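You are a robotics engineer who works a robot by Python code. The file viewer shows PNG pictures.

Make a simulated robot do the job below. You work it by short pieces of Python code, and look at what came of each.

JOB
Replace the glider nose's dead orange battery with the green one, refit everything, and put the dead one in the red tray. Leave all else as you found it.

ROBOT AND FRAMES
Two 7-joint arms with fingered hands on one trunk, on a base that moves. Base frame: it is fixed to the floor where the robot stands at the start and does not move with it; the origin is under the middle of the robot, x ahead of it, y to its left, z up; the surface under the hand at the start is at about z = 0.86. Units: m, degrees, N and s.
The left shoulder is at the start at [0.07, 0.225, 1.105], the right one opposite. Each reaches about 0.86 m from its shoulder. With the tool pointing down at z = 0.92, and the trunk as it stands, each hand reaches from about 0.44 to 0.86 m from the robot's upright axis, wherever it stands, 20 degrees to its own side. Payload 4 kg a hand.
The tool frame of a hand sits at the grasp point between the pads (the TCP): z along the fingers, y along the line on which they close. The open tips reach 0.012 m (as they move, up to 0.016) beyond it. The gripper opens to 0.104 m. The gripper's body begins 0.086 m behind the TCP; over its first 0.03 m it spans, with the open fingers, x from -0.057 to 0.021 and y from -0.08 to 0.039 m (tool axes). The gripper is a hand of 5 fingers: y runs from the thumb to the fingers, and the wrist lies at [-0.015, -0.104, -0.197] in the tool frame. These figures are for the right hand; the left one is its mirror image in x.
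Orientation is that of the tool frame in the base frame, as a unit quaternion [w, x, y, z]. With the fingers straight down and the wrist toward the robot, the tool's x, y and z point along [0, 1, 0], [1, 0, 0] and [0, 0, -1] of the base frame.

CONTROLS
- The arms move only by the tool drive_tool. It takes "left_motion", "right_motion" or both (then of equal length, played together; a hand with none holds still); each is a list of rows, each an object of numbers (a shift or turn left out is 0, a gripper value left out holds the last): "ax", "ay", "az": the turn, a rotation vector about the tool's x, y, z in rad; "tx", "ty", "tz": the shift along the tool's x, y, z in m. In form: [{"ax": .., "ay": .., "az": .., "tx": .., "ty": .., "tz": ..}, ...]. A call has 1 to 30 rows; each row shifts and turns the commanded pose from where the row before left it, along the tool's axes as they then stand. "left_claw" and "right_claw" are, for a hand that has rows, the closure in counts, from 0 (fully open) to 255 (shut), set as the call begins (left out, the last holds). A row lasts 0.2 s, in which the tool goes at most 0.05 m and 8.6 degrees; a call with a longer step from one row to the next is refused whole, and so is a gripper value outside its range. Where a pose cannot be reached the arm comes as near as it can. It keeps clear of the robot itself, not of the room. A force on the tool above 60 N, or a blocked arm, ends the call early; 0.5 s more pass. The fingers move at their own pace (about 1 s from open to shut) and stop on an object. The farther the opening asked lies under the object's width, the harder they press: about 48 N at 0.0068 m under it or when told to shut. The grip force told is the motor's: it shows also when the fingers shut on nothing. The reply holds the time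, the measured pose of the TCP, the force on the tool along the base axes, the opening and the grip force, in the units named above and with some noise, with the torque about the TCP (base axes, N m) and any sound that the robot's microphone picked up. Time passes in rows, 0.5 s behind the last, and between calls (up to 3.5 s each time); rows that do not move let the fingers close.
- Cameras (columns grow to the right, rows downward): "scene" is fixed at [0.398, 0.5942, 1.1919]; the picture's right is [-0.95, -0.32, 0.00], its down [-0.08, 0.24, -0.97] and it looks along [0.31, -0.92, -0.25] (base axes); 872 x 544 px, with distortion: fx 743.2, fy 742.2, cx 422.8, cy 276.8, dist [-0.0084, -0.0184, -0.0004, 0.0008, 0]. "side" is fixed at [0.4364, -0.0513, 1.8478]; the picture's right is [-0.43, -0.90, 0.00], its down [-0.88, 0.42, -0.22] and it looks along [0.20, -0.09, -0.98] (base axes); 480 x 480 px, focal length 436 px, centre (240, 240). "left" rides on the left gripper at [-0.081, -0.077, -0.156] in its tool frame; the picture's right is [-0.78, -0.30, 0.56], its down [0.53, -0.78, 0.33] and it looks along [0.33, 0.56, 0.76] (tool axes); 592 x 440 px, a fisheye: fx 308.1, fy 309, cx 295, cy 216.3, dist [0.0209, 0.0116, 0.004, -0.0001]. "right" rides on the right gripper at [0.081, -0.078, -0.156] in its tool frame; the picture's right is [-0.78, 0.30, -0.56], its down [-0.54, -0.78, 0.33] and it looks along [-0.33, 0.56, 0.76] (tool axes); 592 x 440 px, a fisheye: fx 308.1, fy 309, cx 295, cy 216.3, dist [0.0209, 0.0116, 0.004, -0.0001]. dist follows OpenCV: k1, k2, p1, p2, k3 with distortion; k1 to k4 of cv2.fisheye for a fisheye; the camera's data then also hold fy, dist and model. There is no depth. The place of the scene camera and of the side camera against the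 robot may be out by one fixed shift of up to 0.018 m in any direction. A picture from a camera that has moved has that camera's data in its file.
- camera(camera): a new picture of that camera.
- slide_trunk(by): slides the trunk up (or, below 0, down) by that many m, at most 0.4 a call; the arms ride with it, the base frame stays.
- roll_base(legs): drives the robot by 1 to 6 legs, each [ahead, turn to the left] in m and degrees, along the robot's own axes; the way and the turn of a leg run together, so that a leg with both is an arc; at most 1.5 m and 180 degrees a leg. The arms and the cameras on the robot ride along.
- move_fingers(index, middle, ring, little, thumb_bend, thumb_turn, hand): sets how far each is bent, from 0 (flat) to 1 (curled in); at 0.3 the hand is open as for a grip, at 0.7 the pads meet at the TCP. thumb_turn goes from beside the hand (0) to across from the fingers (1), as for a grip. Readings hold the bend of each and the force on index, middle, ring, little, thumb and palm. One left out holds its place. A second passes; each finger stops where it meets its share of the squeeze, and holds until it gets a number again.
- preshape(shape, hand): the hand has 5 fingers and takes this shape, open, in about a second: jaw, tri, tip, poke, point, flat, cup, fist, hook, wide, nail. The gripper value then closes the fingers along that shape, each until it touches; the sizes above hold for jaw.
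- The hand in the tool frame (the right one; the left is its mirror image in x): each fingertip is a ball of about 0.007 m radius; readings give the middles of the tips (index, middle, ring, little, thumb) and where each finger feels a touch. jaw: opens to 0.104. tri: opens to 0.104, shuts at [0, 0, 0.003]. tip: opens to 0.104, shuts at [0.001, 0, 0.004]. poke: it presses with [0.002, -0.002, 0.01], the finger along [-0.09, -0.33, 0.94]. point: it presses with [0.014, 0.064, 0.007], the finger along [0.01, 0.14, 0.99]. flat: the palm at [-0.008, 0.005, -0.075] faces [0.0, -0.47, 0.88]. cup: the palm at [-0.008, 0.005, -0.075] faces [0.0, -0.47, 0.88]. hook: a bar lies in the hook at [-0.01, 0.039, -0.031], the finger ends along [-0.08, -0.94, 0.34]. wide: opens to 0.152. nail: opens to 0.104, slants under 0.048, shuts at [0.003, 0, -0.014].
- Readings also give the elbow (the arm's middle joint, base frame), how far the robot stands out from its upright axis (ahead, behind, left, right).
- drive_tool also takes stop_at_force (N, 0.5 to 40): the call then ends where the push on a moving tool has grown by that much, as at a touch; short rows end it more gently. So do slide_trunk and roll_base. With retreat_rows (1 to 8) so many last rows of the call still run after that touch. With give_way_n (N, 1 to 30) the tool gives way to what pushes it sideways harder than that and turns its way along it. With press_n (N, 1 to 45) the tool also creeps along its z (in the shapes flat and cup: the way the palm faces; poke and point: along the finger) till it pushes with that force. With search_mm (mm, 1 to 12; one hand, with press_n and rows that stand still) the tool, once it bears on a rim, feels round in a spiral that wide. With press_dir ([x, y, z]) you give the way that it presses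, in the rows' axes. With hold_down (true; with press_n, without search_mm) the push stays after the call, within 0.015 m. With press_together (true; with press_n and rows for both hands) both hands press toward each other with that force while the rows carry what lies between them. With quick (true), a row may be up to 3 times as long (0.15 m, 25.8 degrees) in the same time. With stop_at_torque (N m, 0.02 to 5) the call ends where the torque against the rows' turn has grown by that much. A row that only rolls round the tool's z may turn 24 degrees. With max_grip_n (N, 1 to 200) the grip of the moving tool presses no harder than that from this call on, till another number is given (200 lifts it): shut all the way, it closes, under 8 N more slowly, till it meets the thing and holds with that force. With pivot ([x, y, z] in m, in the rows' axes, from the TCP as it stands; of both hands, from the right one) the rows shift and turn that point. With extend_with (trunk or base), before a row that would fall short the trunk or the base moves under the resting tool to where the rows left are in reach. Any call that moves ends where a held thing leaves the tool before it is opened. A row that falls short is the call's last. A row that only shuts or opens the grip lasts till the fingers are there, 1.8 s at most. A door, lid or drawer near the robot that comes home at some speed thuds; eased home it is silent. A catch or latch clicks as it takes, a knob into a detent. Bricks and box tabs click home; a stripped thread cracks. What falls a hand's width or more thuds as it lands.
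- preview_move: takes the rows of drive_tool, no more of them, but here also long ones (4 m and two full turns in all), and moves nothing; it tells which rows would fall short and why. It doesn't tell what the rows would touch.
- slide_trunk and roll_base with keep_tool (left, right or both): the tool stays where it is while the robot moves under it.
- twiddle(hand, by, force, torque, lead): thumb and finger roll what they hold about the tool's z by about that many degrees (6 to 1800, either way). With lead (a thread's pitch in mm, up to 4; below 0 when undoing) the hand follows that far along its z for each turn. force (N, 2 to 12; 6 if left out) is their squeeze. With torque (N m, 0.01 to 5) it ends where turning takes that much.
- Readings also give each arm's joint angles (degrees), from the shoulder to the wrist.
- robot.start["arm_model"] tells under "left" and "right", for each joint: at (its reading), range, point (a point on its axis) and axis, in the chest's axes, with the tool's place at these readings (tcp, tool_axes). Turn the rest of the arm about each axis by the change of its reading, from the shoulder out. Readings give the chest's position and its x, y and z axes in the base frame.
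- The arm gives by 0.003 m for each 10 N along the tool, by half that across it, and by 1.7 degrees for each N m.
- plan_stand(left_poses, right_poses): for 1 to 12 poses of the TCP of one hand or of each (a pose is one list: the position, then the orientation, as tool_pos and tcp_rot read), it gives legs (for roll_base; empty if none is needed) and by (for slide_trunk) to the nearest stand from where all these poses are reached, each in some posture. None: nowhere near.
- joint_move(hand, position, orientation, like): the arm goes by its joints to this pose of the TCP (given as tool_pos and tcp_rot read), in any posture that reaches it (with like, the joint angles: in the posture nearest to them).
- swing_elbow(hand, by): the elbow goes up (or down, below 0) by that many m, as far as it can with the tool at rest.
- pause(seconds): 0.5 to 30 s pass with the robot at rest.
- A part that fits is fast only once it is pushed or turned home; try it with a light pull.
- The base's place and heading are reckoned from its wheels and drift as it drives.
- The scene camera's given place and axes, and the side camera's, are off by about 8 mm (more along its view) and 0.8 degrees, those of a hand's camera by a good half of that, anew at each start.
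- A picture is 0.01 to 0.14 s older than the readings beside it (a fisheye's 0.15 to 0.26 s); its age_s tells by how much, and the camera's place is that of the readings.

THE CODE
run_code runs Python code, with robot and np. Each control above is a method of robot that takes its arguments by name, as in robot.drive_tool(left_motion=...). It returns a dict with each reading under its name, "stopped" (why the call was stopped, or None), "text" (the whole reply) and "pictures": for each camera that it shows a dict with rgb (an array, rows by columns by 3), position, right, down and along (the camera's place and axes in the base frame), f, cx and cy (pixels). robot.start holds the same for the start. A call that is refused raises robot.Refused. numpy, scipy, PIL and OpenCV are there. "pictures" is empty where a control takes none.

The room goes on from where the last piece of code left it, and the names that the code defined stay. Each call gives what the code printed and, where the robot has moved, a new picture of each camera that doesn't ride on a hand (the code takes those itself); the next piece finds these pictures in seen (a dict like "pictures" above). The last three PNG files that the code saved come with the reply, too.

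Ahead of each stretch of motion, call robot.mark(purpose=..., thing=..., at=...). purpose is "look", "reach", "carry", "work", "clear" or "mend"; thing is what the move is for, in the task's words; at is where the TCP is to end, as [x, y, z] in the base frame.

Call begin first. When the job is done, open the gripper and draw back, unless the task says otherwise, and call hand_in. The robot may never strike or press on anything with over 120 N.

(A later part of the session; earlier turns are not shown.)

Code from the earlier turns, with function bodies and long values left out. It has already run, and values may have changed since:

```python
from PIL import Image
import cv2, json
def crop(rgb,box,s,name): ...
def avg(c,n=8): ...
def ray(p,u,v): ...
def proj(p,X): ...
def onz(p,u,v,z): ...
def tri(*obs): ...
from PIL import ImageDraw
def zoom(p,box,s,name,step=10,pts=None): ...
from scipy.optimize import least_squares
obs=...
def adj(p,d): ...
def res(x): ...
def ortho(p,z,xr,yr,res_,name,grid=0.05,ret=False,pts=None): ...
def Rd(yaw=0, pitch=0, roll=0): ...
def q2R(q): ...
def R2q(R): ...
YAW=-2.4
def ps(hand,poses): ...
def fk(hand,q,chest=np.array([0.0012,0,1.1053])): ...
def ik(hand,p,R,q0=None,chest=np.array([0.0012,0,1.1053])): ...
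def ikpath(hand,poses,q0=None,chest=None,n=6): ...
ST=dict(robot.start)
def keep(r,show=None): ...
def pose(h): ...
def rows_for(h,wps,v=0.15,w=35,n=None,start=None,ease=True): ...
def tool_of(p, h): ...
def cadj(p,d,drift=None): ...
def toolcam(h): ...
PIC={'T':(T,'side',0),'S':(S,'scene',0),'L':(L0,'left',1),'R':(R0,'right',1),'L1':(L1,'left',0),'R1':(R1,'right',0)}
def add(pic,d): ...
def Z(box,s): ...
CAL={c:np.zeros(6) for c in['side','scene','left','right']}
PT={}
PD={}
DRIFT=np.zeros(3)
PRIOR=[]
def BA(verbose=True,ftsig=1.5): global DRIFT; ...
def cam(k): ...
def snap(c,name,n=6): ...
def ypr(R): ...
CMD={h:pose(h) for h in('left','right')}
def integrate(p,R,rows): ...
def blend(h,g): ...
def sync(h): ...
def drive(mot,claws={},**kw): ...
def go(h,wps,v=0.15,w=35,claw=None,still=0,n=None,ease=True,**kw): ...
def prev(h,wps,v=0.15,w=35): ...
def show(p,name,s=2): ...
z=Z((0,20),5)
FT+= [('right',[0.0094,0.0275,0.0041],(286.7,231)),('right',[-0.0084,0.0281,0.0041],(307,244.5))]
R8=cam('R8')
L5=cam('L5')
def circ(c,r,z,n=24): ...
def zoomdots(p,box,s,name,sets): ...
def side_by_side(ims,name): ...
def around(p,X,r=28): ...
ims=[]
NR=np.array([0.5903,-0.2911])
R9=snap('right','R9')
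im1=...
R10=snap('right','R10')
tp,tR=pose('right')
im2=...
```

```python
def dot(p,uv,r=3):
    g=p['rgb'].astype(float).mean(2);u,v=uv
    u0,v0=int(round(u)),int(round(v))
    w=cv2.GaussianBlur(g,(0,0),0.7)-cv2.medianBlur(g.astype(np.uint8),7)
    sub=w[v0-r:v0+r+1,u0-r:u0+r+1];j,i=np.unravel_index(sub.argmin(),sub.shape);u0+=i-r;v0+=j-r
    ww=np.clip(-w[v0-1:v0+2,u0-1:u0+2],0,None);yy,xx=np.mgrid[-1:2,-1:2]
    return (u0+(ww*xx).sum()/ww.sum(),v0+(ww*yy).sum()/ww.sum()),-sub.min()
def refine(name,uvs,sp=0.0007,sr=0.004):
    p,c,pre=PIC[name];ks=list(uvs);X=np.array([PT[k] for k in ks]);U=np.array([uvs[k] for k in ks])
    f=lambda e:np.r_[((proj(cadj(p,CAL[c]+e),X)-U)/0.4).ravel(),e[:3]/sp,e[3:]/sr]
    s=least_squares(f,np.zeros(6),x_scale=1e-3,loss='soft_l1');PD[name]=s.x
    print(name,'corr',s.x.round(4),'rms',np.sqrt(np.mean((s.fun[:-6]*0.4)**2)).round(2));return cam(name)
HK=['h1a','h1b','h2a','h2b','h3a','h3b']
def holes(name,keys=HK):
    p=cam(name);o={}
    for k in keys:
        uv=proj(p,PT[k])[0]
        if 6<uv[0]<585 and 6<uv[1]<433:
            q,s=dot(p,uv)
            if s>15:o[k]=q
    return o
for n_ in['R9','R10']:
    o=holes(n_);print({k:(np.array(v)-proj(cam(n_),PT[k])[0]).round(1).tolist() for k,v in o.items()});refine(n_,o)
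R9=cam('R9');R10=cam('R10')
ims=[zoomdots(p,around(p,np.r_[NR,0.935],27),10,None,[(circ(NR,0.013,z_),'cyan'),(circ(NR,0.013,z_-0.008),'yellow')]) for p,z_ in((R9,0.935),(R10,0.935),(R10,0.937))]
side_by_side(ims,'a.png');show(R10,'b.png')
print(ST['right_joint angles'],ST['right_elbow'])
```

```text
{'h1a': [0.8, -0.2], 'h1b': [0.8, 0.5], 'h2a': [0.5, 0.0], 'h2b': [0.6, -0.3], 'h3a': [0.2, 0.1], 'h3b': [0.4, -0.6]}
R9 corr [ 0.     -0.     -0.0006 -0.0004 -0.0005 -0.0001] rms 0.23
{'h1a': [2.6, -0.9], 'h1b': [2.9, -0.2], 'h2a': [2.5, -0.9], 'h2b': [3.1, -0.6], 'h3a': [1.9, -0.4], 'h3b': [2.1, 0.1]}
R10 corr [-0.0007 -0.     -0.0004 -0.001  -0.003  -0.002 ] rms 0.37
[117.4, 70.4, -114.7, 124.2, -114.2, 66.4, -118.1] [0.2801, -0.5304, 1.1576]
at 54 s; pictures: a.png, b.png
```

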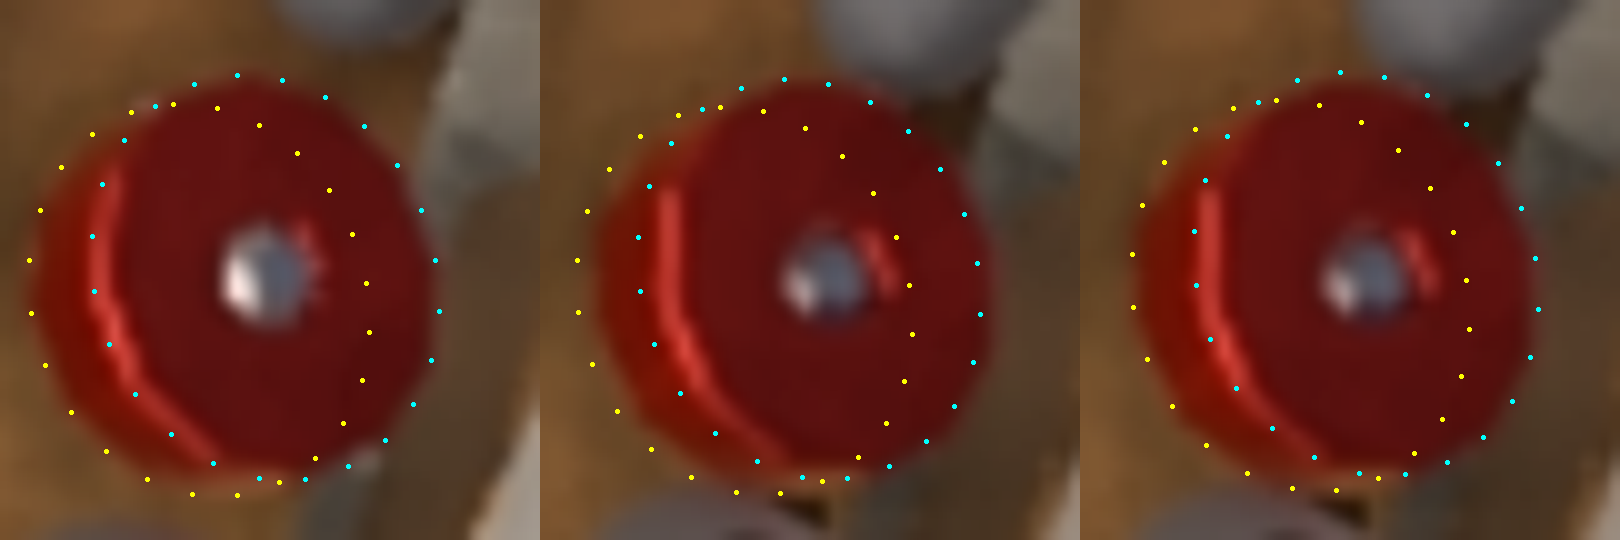

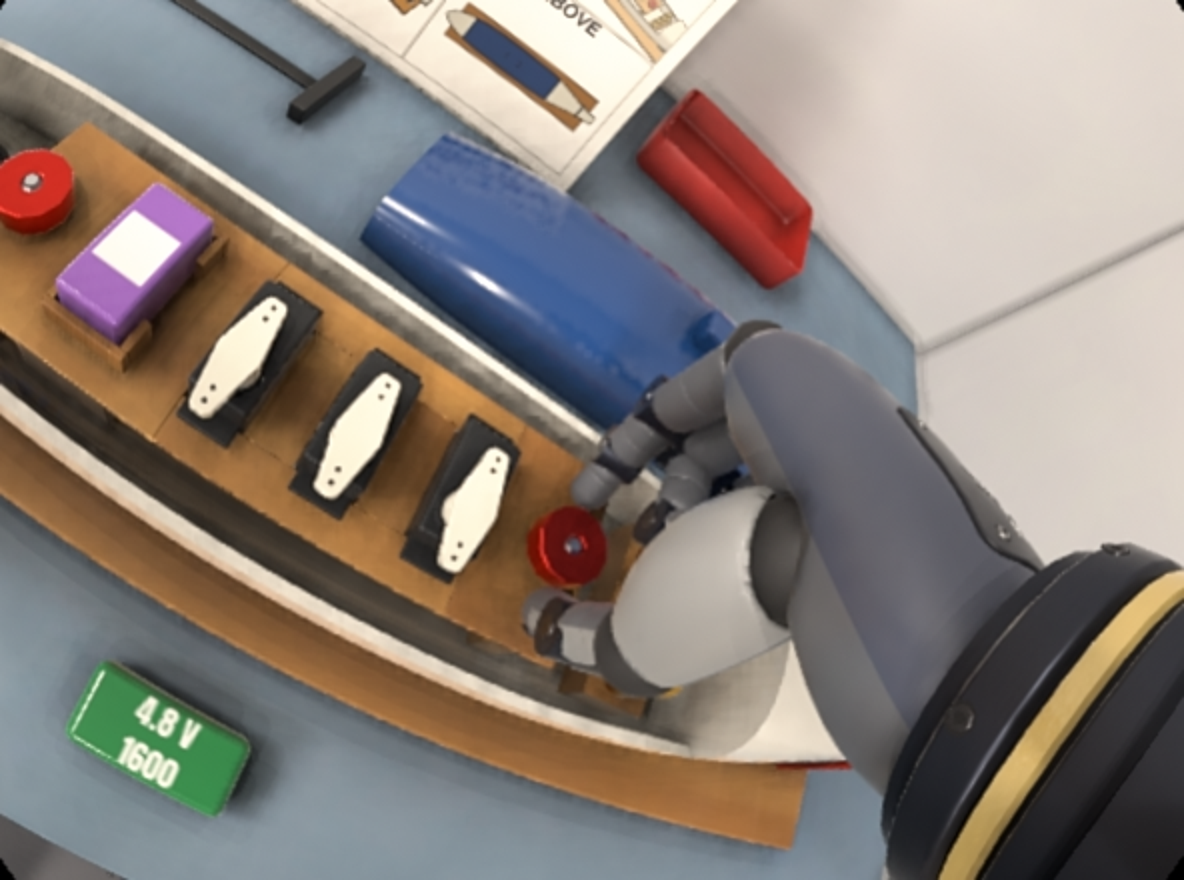

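```python
import inspect
src='''
def BA(verbose=True,ftsig=1.5):
    global DRIFT
    cn=list(CAL);names=[k for k in obs if len(obs[k])>1];used={c for k in names for c in obs[k]}
    pn=[k for k in PIC if PIC[k][1] in('left','right') and k in used]
    for k in names:
        if k not in PT: PT[k]=tri(*[(cam(c),*uv) for c,uv in obs[k].items()])[0]
    n0=27+6*len(pn)
    IDX={c:[i for i,k in enumerate(names) if c in obs[k]] for c in used};UV={c:np.array([obs[names[i]][c] for i in IDX[c]]) for c in used}
    def res(x):
        r=[];D={}
        for i,c in enumerate(cn):
            d=x[6*i:6*i+6];D[c]=d;sp,sr=(np.array([.012,.012,.016]),0.010) if c in('side','scene') else (np.array([.004,.004,.007]),0.006)
            r+=list(d[:3]/sp)+list(d[3:]/sr)
        dr=x[24:27];r+=list(dr/np.array([0.003,0.002,0.003]))
        X=x[n0:].reshape(-1,3)
        for k in sorted(used):
            p,c,pre=PIC[k];d=D[c]
            if k in pn:
                e=x[27+6*pn.index(k):33+6*pn.index(k)];r+=list(e[:3]/0.0006)+list(e[3:]/0.0025);d=d+e
            r+=list(((proj(cadj(p,d,dr if pre else None),X[IDX[k]])-UV[k])/0.7).ravel())
        for h,P_,uv in FT: r+=list((proj(cadj(toolcam(h),D[h]),np.array(P_))[0]-uv)/ftsig)
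        for k,ax,val,sg in PRIOR: r.append((X[names.index(k)][ax]-val)/sg)
        return np.array(r)
    x0=np.r_[np.concatenate([CAL[c] for c in cn]),DRIFT,np.concatenate([PD.get(k,np.zeros(6)) for k in pn]),np.array([PT[k] for k in names]).ravel()]
    s=least_squares(res,x0,loss='soft_l1',f_scale=2,x_scale=1e-3,max_nfev=15)
    for i,c in enumerate(cn): CAL[c]=s.x[6*i:6*i+6]
    DRIFT=s.x[24:27]
    for i,k in enumerate(pn): PD[k]=s.x[27+6*i:33+6*i]
    for k,X in zip(names,s.x[n0:].reshape(-1,3)): PT[k]=X
    print('cost',round(s.cost,1),'n',len(s.fun)-len(x0),'drift',DRIFT.round(4))
    for c in cn: print(c,CAL[c].round(4))
    if verbose:
        for k in (names if verbose is True else verbose): print(k,PT[k].round(4),{c:(proj(cam(c),PT[k])[0]-uv).round(1).tolist() for c,uv in obs[k].items() if np.abs(proj(cam(c),PT[k])[0]-uv).max()>1.3})
'''
exec(src)
for n_ in['R7','R8','R9','R10']: add(n_,holes(n_))
PRIOR[:]=[('t_rf',2,0.9275,0.001),('t_ff',2,0.9275,0.001),('t_rn',2,0.9275,0.001)]
BA()
for h,P_,uv in FT: print(h,(proj(cadj(toolcam(h),CAL[h]),np.array(P_))[0]-uv).round(1))
print(ST['stands out'])
```

```text
cost 52.8 n 212 drift [-0.0027 -0.0001 -0.0003]
side [ 0.0091  0.0072  0.0074  0.006  -0.0012 -0.0077]
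scene [ 0.0166  0.0096  0.0206  0.0068 -0.013  -0.0039]
left [ 0.0014 -0.0025  0.0034 -0.0031 -0.0006  0.0016]
right [ 0.0028 -0.001  -0.0021 -0.0062  0.004  -0.0011]
wood_nn [0.5321 0.0581 0.8706] {}
wood_nf [0.6708 0.0533 0.8703] {}
can_fn [ 0.5558 -0.0025  0.9253] {}
b_ff [ 0.603  -0.1694  0.9833] {}
b_fn [ 0.5841 -0.1687  0.9839] {'L': [1.6, -0.8]}
b_rf [ 0.6009 -0.2145  0.9815] {}
b_rn [ 0.582  -0.2136  0.9812] {'L': [-1.4, 0.5]}
s_nf [0.812  0.058  0.8719] {}
s_nn [0.7527 0.0594 0.8723] {}
s_tf [ 0.806  -0.1068  0.8711] {}
s_tn [ 0.7464 -0.1044  0.8717] {}
ib_r [ 0.8207 -0.2525  0.8637] {}
g_nf [ 0.4966 -0.1758  0.8681] {}
g_tf [ 0.4931 -0.2318  0.8686] {}
g_tn [ 0.4655 -0.2294  0.8733] {}
g_nn [ 0.4692 -0.1739  0.8718] {}
nutR [ 0.5892 -0.2897  0.9394] {}
nutF [ 0.5972 -0.0883  0.9382] {}
nutB [ 0.5987 -0.0363  0.9301] {}
t_ff [ 0.6328 -0.0766  0.9272] {}
t_fn [ 0.5615 -0.0738  0.9234] {}
t_rf [ 0.6235 -0.3047  0.9271] {}
t_rn [ 0.553  -0.3022  0.9274] {}
lab1 [ 0.6046 -0.1251  0.9441] {}
lab2 [ 0.6038 -0.1433  0.944 ] {}
lab3 [ 0.5861 -0.1426  0.9443] {}
lab4 [ 0.5867 -0.1243  0.9439] {}
h1a [ 0.5994 -0.1781  0.9502] {}
h1b [ 0.5677 -0.177   0.9495] {}
h2a [ 0.5979 -0.2158  0.9502] {}
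h2b [ 0.5661 -0.2147  0.9501] {}
h3a [ 0.5966 -0.2536  0.9496] {}
h3b [ 0.5646 -0.2523  0.9499] {}
right [-0.2 -0.1]
right [-1.5  0.9]
right [-0.   2.1]
right [ 2.8 -1. ]
left [-0.2  0.3]
left [0.5 0.2]
left [1.1 0.6]
left [-0.7 -0.2]
right [ 0.6 -0.1]
right [-0.6 -0.1]
right [-0.4 -1. ]
[0.587, 0.27, 0.412, 0.603]
at 54 s; pictures: none, as the robot has not moved
```

```python
NR=PT['nutR'][:2].copy();NF=PT['nutF'][:2].copy()
r=keep(robot.twiddle(hand='right',by=-720,force=8,lead=-1.5),'right');sync('right')
R11=snap('right','R11');R11=refine('R11',holes('R11'));print(ST['right_fingertips'],ST['stands out'])
R9=cam('R9');R10=cam('R10')
ims=[zoomdots(p,around(p,np.r_[NR,0.939],27),10,None,[(circ(NR,0.013,z_),'cyan'),(circ(NR,0.013,z_-0.008),'yellow')]) for p,z_ in((R9,0.939),(R10,0.9405),(R11,0.9435))]
side_by_side(ims,'a.png');show(R11,'b.png')
```

```text
t=111.8 right pos [0.5922, -0.2913, 0.945] ypr [-2.1, 0.1, -0.7] F [-0.3, -0.4, 0.2] Tq [0.0, 0.03, 0.02] w 0.0264 g 0.1 ff [0.0, 0.0, 0.0, 0.0, 0.1, 0.0]
   > fingers rolled: -720.0
   > strokes: 5
R11 corr [ 0.0001  0.0001 -0.0003 -0.0028 -0.0007  0.0023] rms 0.51
[[0.0007, 0.0187, 0.0038], [-0.0084, -0.0019, -0.0593], [-0.026, -0.0036, -0.0655], [-0.0368, -0.0062, -0.0705], [0.0, -0.0209, 0.0022]] [0.587, 0.27, 0.412, 0.603]
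at 112 s; pictures: scene, side, a.png, b.png
```

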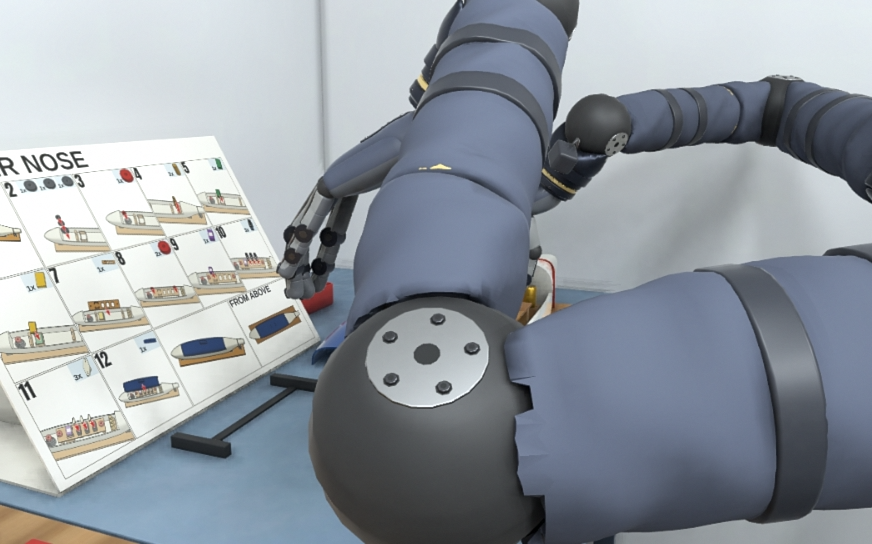

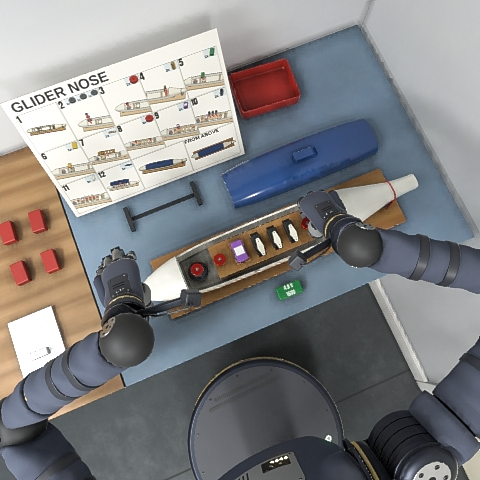

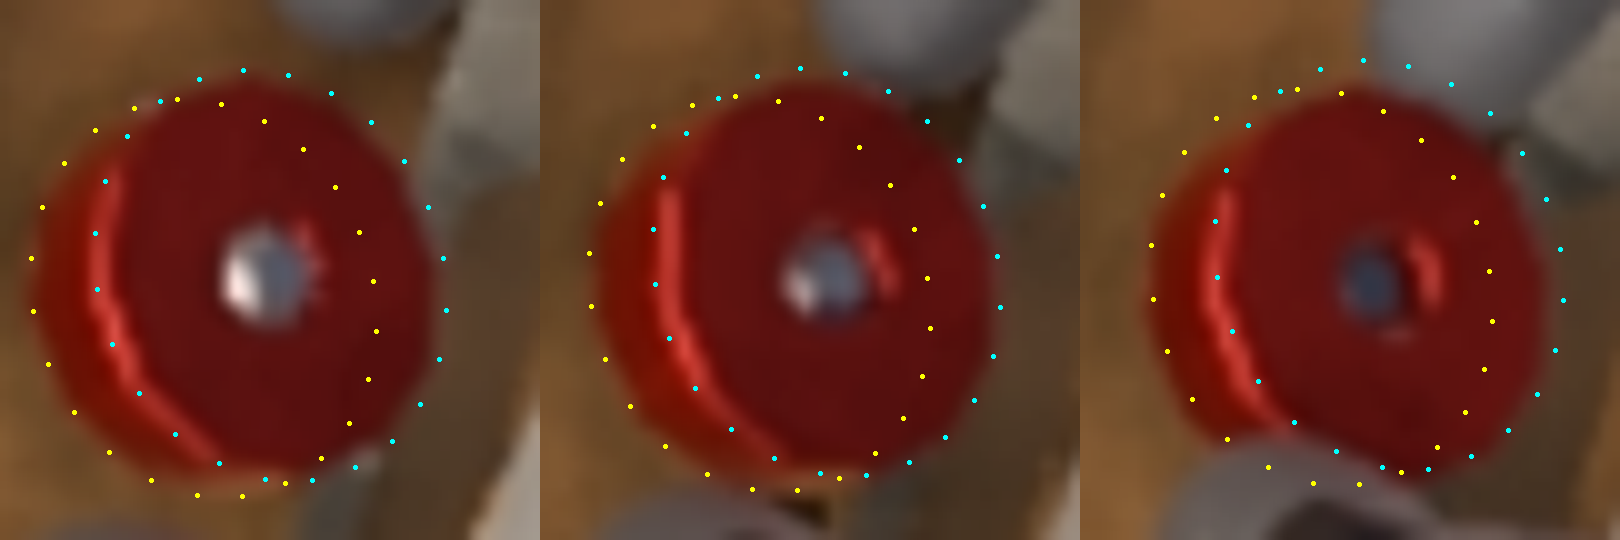

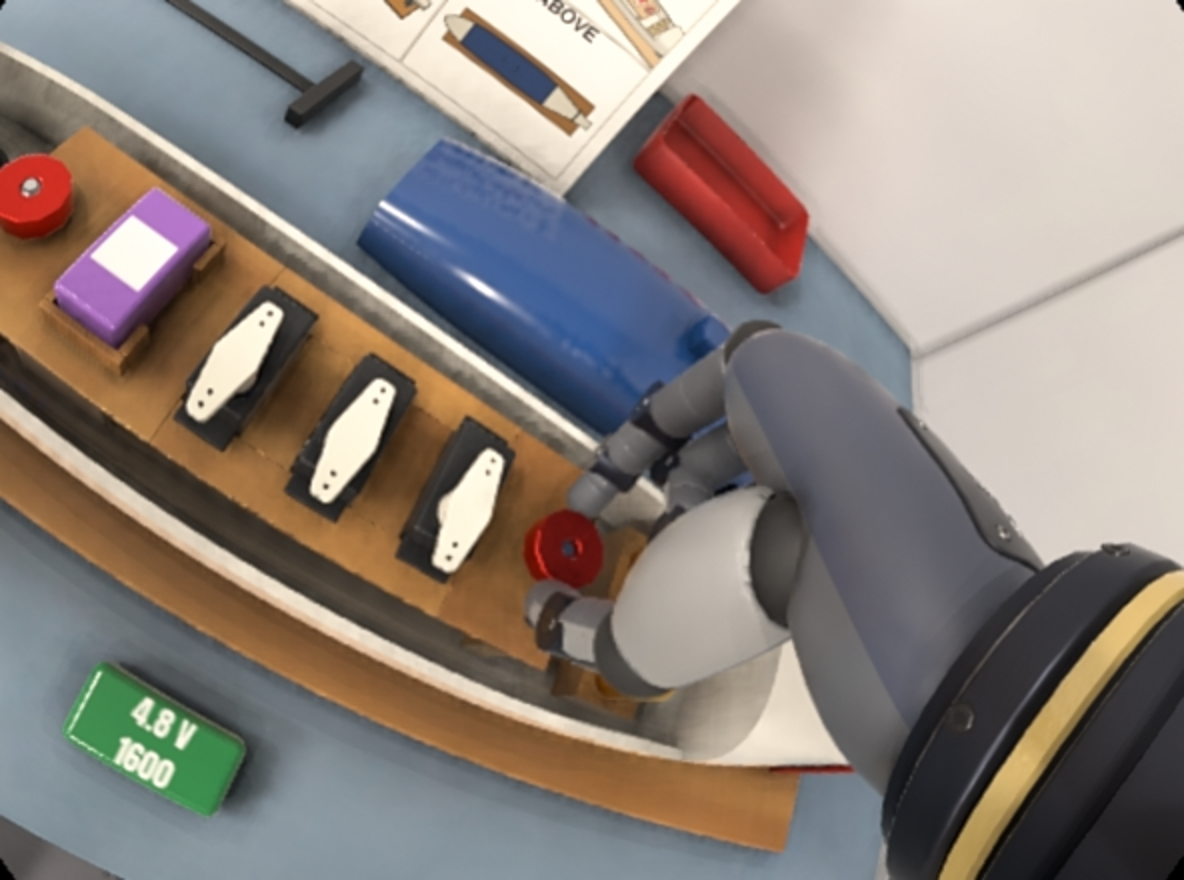

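```python
go('right',[((NR[0],NR[1],0.9417),Rd(YAW))],v=0.015,claw=172)
r=keep(robot.twiddle(hand='right',by=-900,force=8,lead=-0.8),'right');sync('right')
R12=snap('right','R12');R12=refine('R12',holes('R12'));print(ST['right_fingertips'],ST['stands out'])
ims=[zoomdots(p,around(p,np.r_[NR,0.939],27),10,None,[(circ(NR,0.013,z_),'cyan'),(circ(NR,0.013,z_-0.008),'yellow')]) for p,z_ in((R9,0.939),(R11,0.9414),(R12,0.9434))]
side_by_side(ims,'a.png');show(R12,'b.png')
```

```text
t=112.9 right pos [0.5892, -0.2886, 0.9409] ypr [-2.1, -0.1, -0.2] F [-0.2, 0.0, 0.1] Tq [0.01, -0.01, 0.02] w 0.0348 g 0.0 ff [0.0, 0.0, 0.1, 0.0, 0.0, 0.1]
   > right joints allow a turn about the tool's z of: [310.0, -30.0]
STOPPED: it has come off its thread and is still held
t=156.2 right pos [0.5914, -0.29, 0.9476] ypr [7.5, -0.1, 0.1] F [0.3, -1.8, -1.7] Tq [0.0, -0.04, 0.01] w 0.0192 g 7.9 ff [7.3, 0.0, 0.1, 0.0, 7.2, 0.1]
   > fingers rolled: -550.0
   > strokes: 4
   > stopped: it has come off its thread and is still held
R12 corr [-0.      0.0008 -0.     -0.0068  0.0003  0.0038] rms 0.25
[[0.0015, 0.015, 0.0044], [-0.0083, -0.0017, -0.059], [-0.0252, -0.0038, -0.0647], [-0.0372, -0.0053, -0.0714], [0.001, -0.0193, 0.0024]] [0.587, 0.27, 0.412, 0.608]
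at 156 s; pictures: scene, side, a.png, b.png
```

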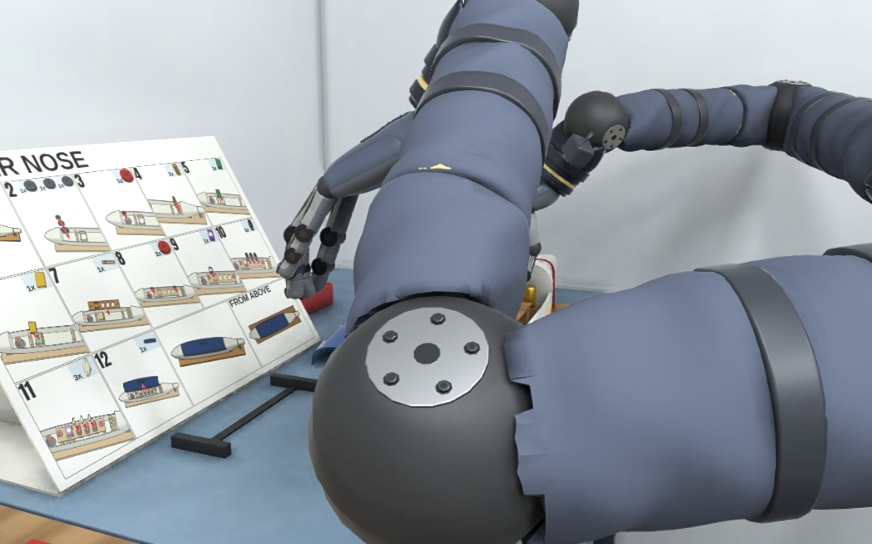

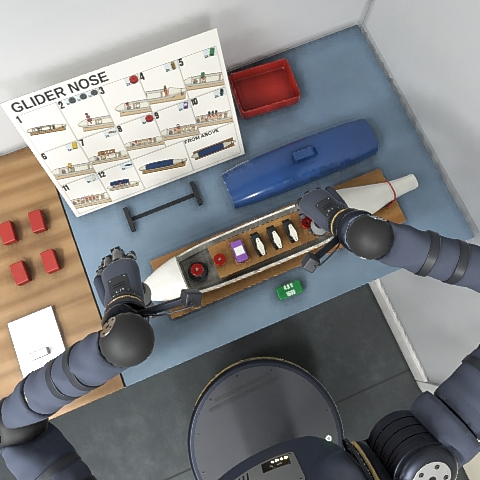

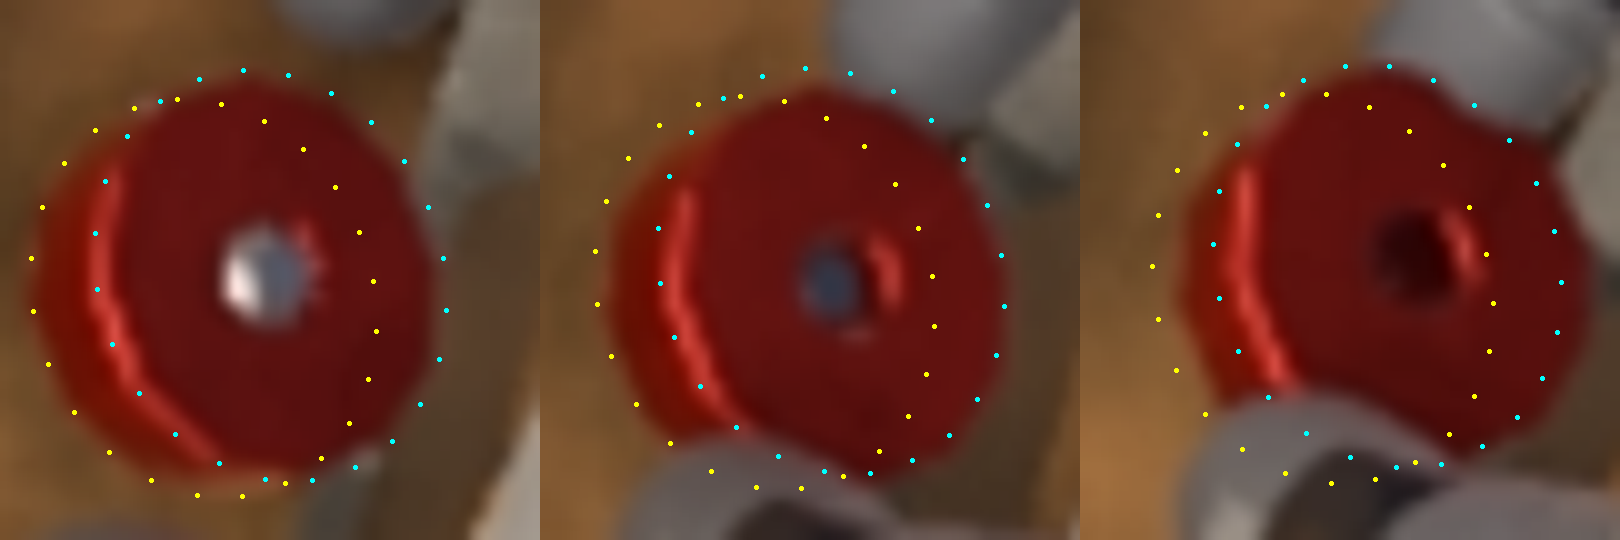

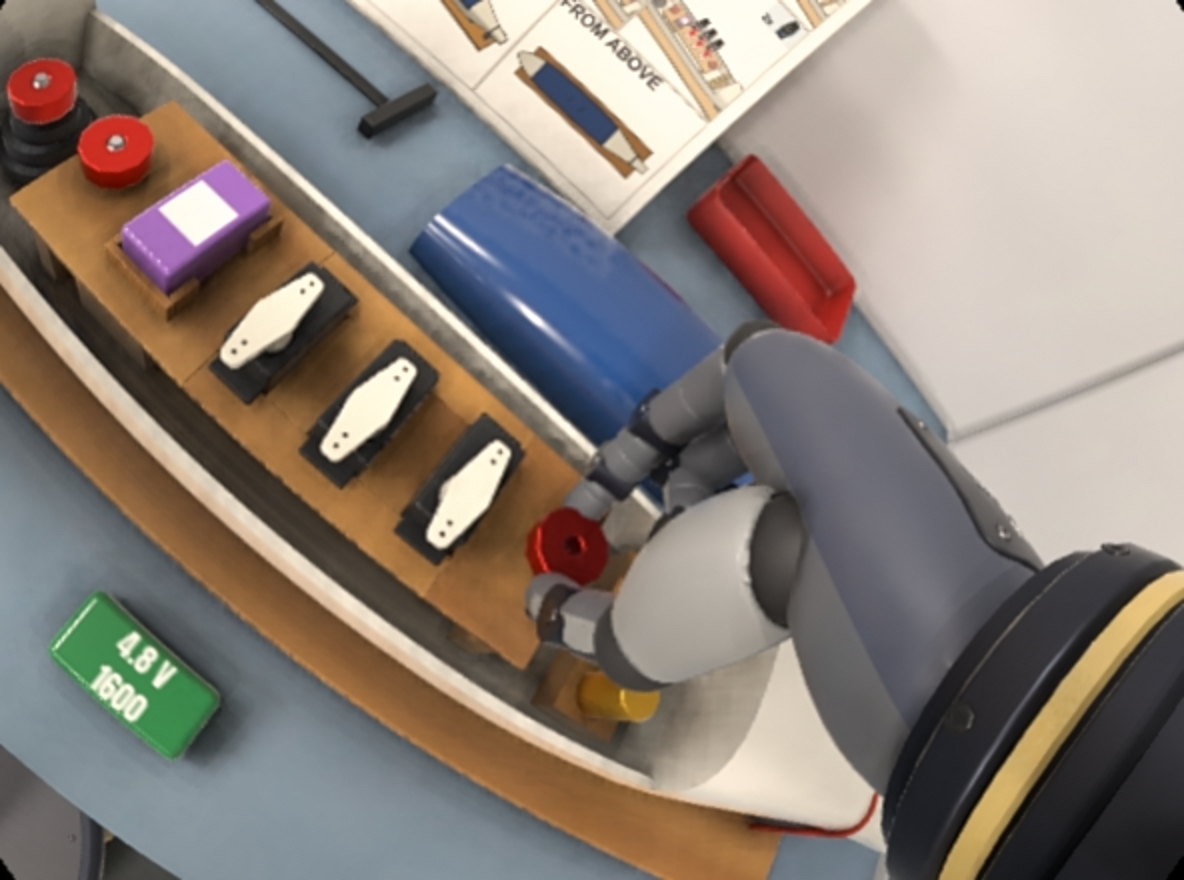

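```python
ZT=0.861
p,R=CMD['right']
robot.mark(purpose='carry',thing='rear tray nut',at=[0.478,-0.37,0.878])
wp=[((0.585,-0.293,0.99),None),((0.50,-0.345,0.98),Rd(YAW)),((0.478,-0.37,0.94),Rd(YAW)),((0.478,-0.37,0.892),Rd(YAW))]
prev('right',wp+[((0.478,-0.37,0.87),Rd(YAW))])
print(ikpath('right',[(w_[0],Rd(YAW)) for w_ in wp],q0=ST['right_joint angles'],chest=np.array(ST['chest position'])))
```

```text
every row is in reach
right fingertips at the last pose, as now bent (base frame): [[0.493, -0.37, 0.866], [0.476, -0.378, 0.929], [0.473, -0.395, 0.935], [0.472, -0.407, 0.941], [0.459, -0.369, 0.867]]
[([122.5, 70.8, -110.9, 123.5, -106.6, 71.3, -122.1], 0.0, [0.271, -0.532, 1.168]), ([126.3, 92.0, -109.1, 136.1, -105.5, 77.5, -132.1], 0.0, [0.17, -0.557, 1.105]), ([123.2, 101.8, -112.1, 138.6, -110.6, 73.6, -138.1], 0.0, [0.123, -0.554, 1.073]), ([118.7, 103.0, -119.3, 138.8, -119.9, 65.9, -135.7], 0.0, [0.115, -0.552, 1.07])]
at 156 s; pictures: scene, side
```

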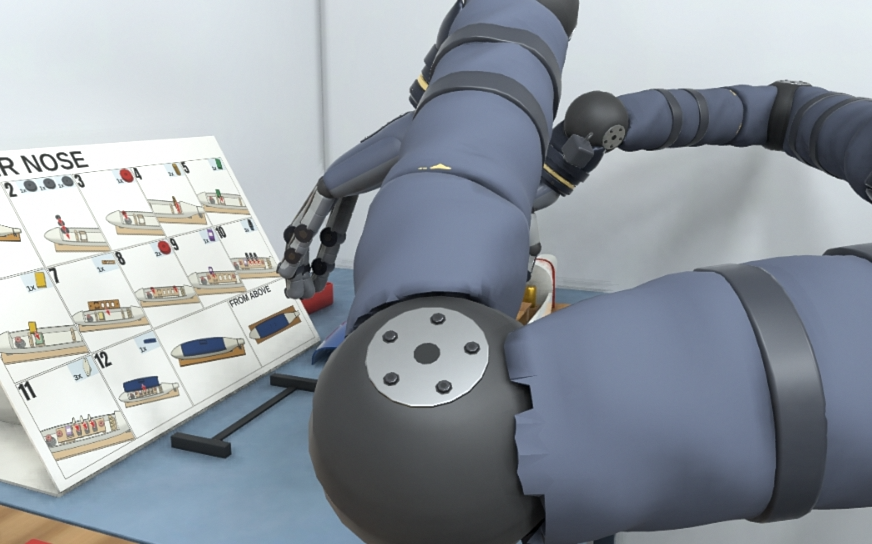

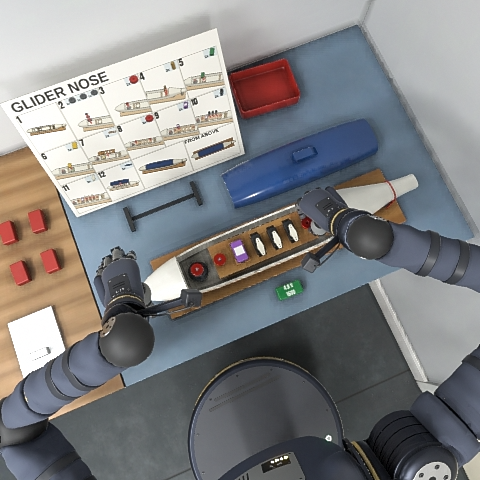

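```python
zoom(cam('T'),(330,0,480,480),3,'a.png',20)
T12=snap('side','T12',4)
zoom(cam('R1'),(330,0,592,440),3,'b.png',20)
zoom(cam('R7'),(330,0,592,440),3,'c.png',20)
```

```text
at 156 s; pictures: a.png, b.png, c.png
```

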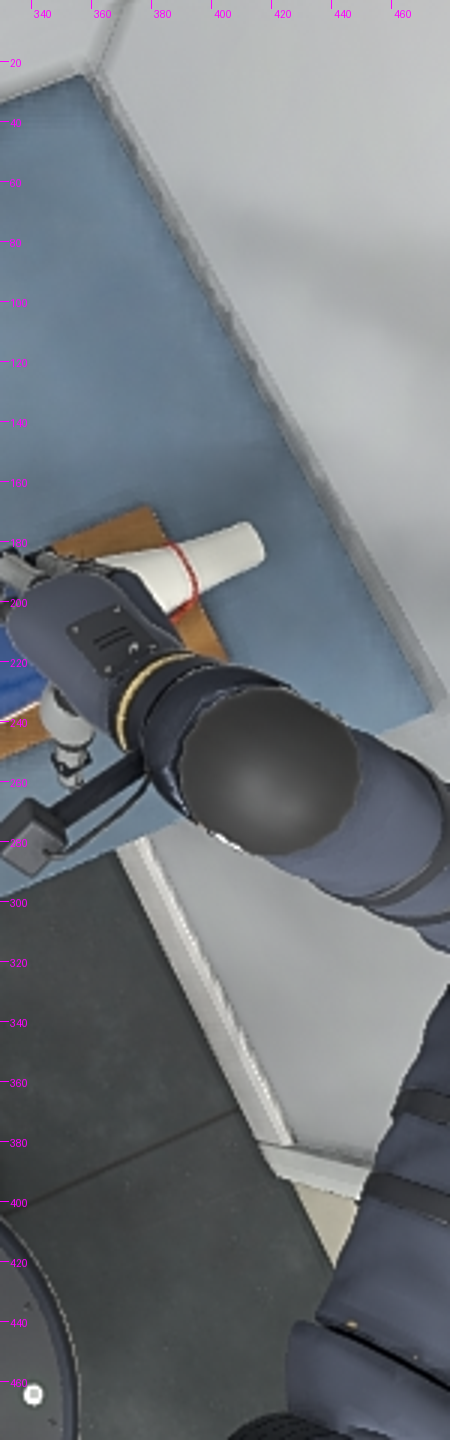

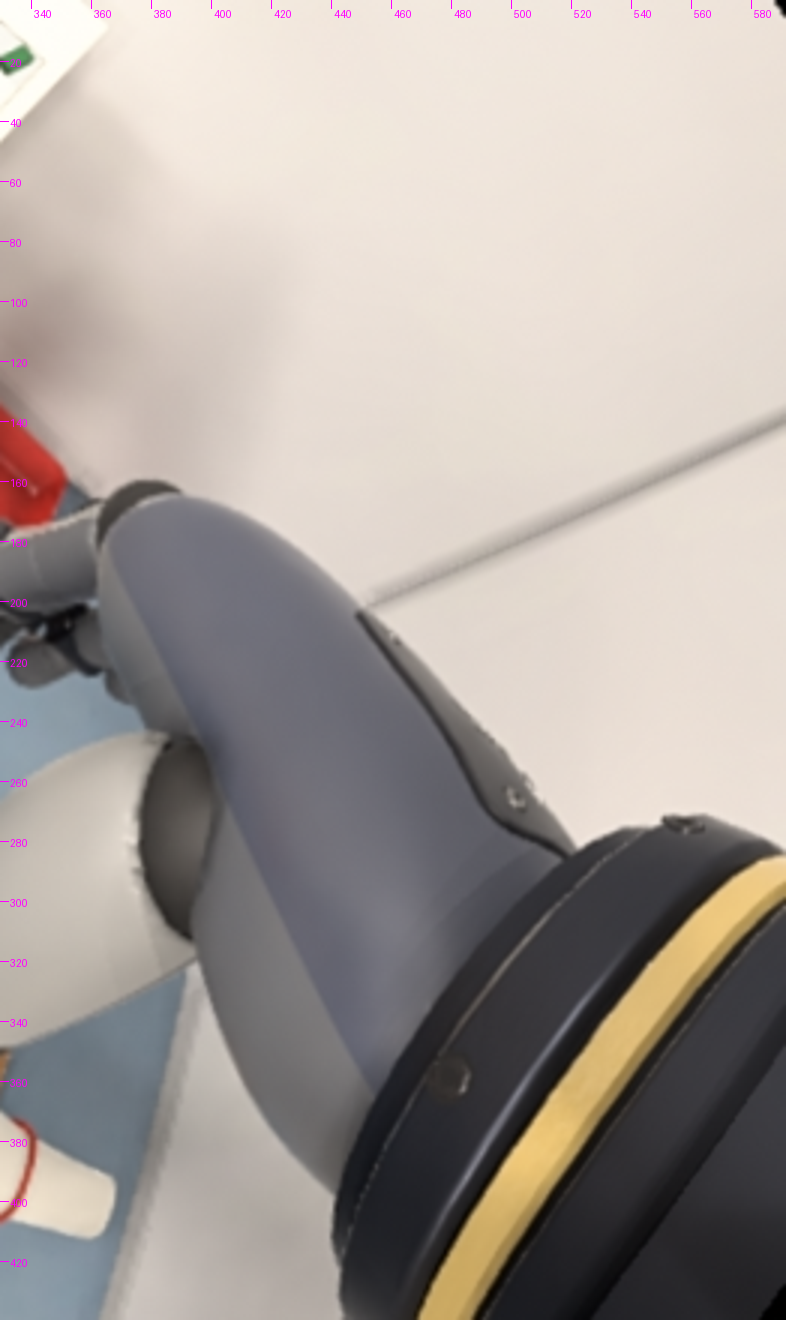

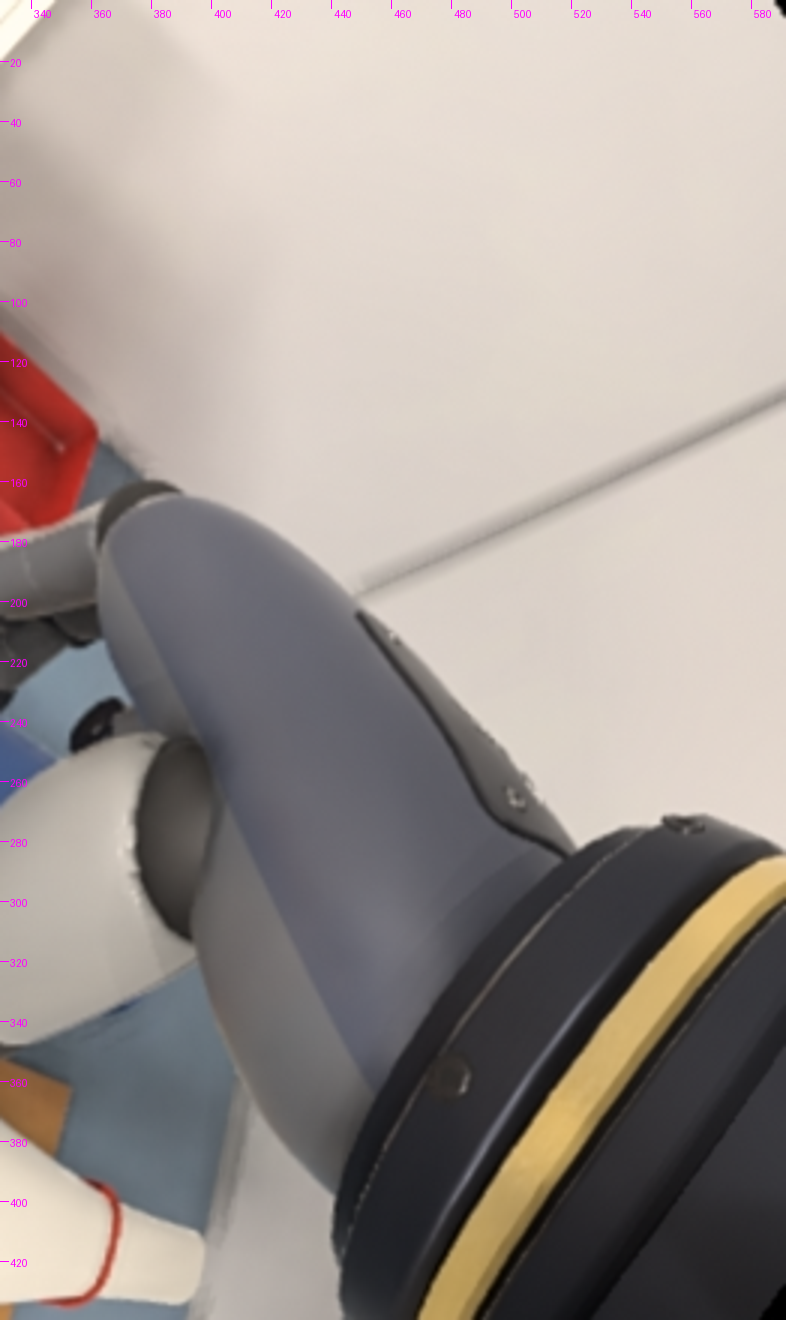

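```python
z=Z((330,0),3);Tc=cam('T')
print('table edge',onz(Tc,*z(85,73),ZT),onz(Tc,*z(432,710),ZT))
print('skirting foot',onz(Tc,*z(116,853),0),onz(Tc,*z(256,1140),0),onz(Tc,*z(276,1176),0),onz(Tc,*z(300,1190),0),onz(Tc,*z(335,1270),0))
ch=np.array(ST['chest position'])
q=np.array(ST['right_joint angles']);print(q,fk('right',q,ch)[2].round(3),ST['right_elbow'])
for tgt in[(0.478,-0.37),(0.482,-0.29)]:
    print(tgt,ikpath('right',[((*tgt,0.876),Rd(YAW))],q0=[70,50,-52,125,-125,100,-120],chest=ch))
```

```text
table edge [ 1.02435569 -0.67288156  0.861     ] [ 0.41213705 -0.64465635  0.861     ]
skirting foot [ 0.40892396 -0.64767421  0.        ] [-0.0104732  -0.63212309  0.        ] [-0.0616953  -0.63323033  0.        ] [-0.09057763 -0.65327074  0.        ] [-0.19642414 -0.64415104  0.        ]
[ 117.5   72.7 -113.5  122.  -107.9   61.  -132.7] [[ 0.16  -0.157  1.106]
 [ 0.16  -0.227  1.106]
 [ 0.186 -0.321  1.12 ]
 [ 0.266 -0.536  1.152]
 [ 0.348 -0.477  1.152]
 [ 0.49  -0.321  1.146]
 [ 0.523 -0.317  1.102]] [0.2674, -0.536, 1.1522]
(0.478, -0.37) [([48.6, 102.5, -61.1, 138.5, -124.1, 50.7, -124.6], 0.0, [0.126, -0.553, 1.149])]
(0.482, -0.29) [([49.0, 85.3, -56.3, 144.0, -130.3, 71.2, -113.8], 3.8, [0.2, -0.554, 1.086])]
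at 156 s; pictures: none, as the robot has not moved
```

```python
p,R=CMD['right']
go('right',[((0.5912,-0.2897,0.962),None)],v=0.025)
R13=snap('right','R13');zoom(R13,(200,200,340,340),6,'a.png')
go('right',[((0.585,-0.293,0.985),None),((0.505,-0.335,0.975),Rd(YAW)),((0.482,-0.35,0.935),Rd(YAW)),((0.482,-0.35,0.888),Rd(YAW))],v=0.11)
print(ST['stands out'])
R14=snap('right','R14');show(R14,'b.png')
```

```text
t=157.3 right pos [0.5914, -0.2908, 0.9614] ypr [7.5, -0.1, 0.1] F [0.0, 0.5, -0.4] Tq [0.0, 0.02, -0.02] w 0.0161 g 24.9 ff [23.4, 0.0, 0.0, 0.1, 23.4, 0.0]
   > right joints allow a turn about the tool's z of: [320.0, -20.0]
t=159.9 right pos [0.4813, -0.35, 0.8882] ypr [-2.4, -0.0, 0.2] F [-0.1, 0.1, -1.0] Tq [0.01, 0.01, -0.01] w 0.0161 g 25.0 ff [23.4, 0.0, 0.0, 0.0, 23.3, 0.0]
   > right joints allow a turn about the tool's z of: [320.0, -20.0]
[0.587, 0.27, 0.413, 0.625]
at 160 s; pictures: scene, side, a.png, b.png
```

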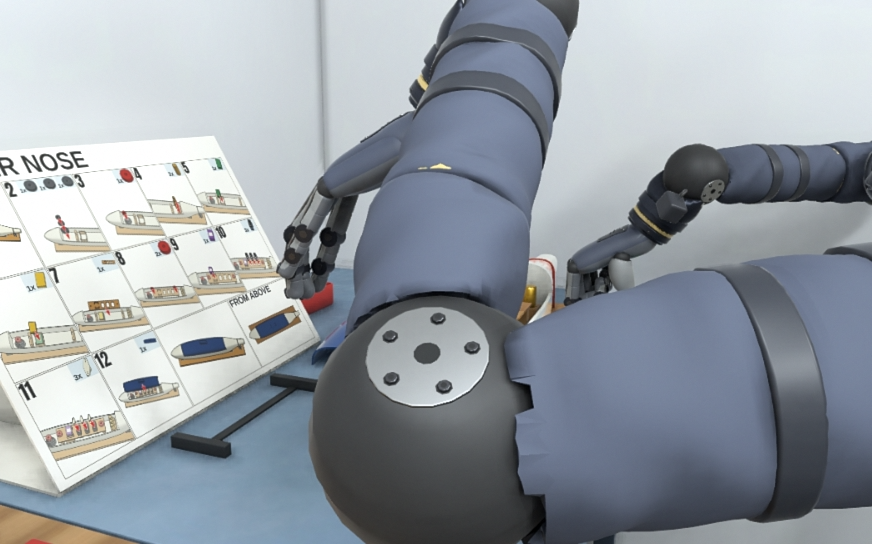

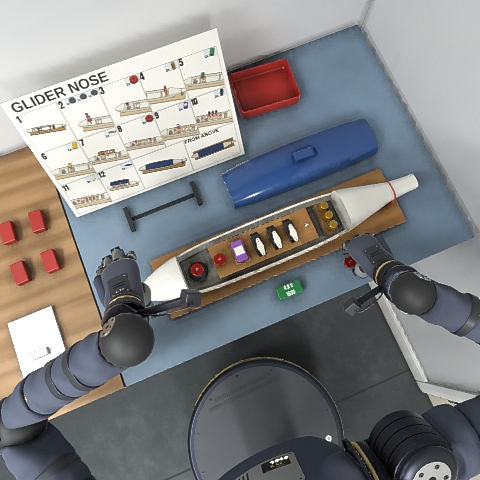

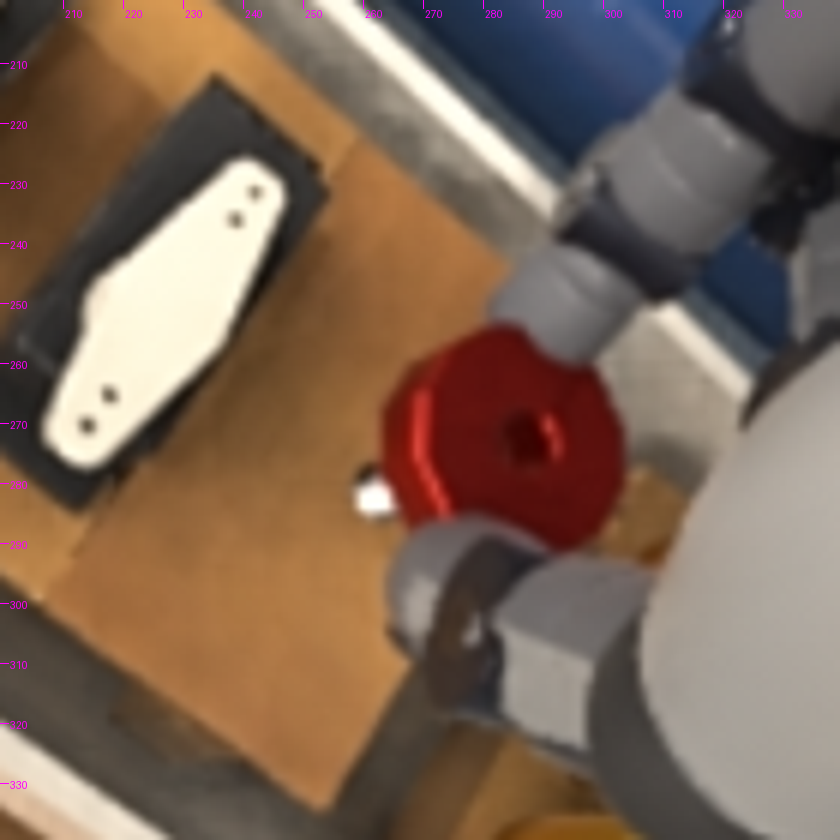

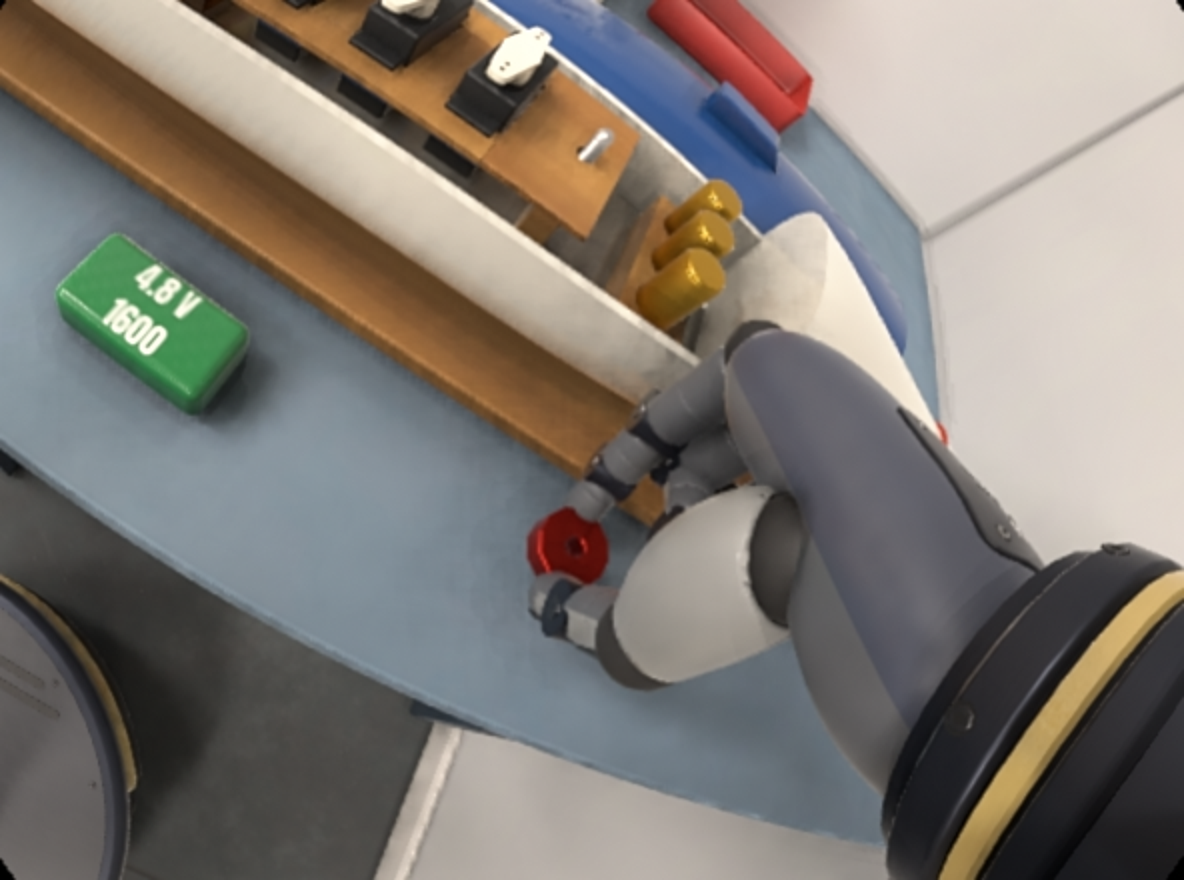

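```python
zoom(R14,(110,0,390,170),5,'a.png')
p,R=CMD['right']
go('right',[(p+[0,0,-0.022],None)],v=0.015,ease=False,stop_at_force=2.5)
NUT_R_DOWN=CMD['right']
R15=snap('right','R15');zoom(R15,(220,210,340,340),6,'b.png')
zoom(R14,(10,100,140,220),8,'c.png')
```

```text
STOPPED: stopped in row 8 (right hand): the force on the tool changed by as much as was asked; the commanded pose now lies on the row's line, as far along as the tool got
t=161.9 right pos [0.4826, -0.3502, 0.8729] ypr [-2.4, 0.1, 0.2] F [0.3, 0.3, 1.1] Tq [0.0, -0.02, 0.01] w 0.016 g 25.0 ff [25.8, 0.0, 0.0, 0.0, 24.7, 0.0]
   > right joints allow a turn about the tool's z of: [320.0, -20.0]
   > stopped in row 8 (right hand): the force on the tool changed by as much as was asked; the commanded pose now lies on the row's line, as far along as the tool got
at 162 s; pictures: scene, side, a.png, b.png, c.png
```

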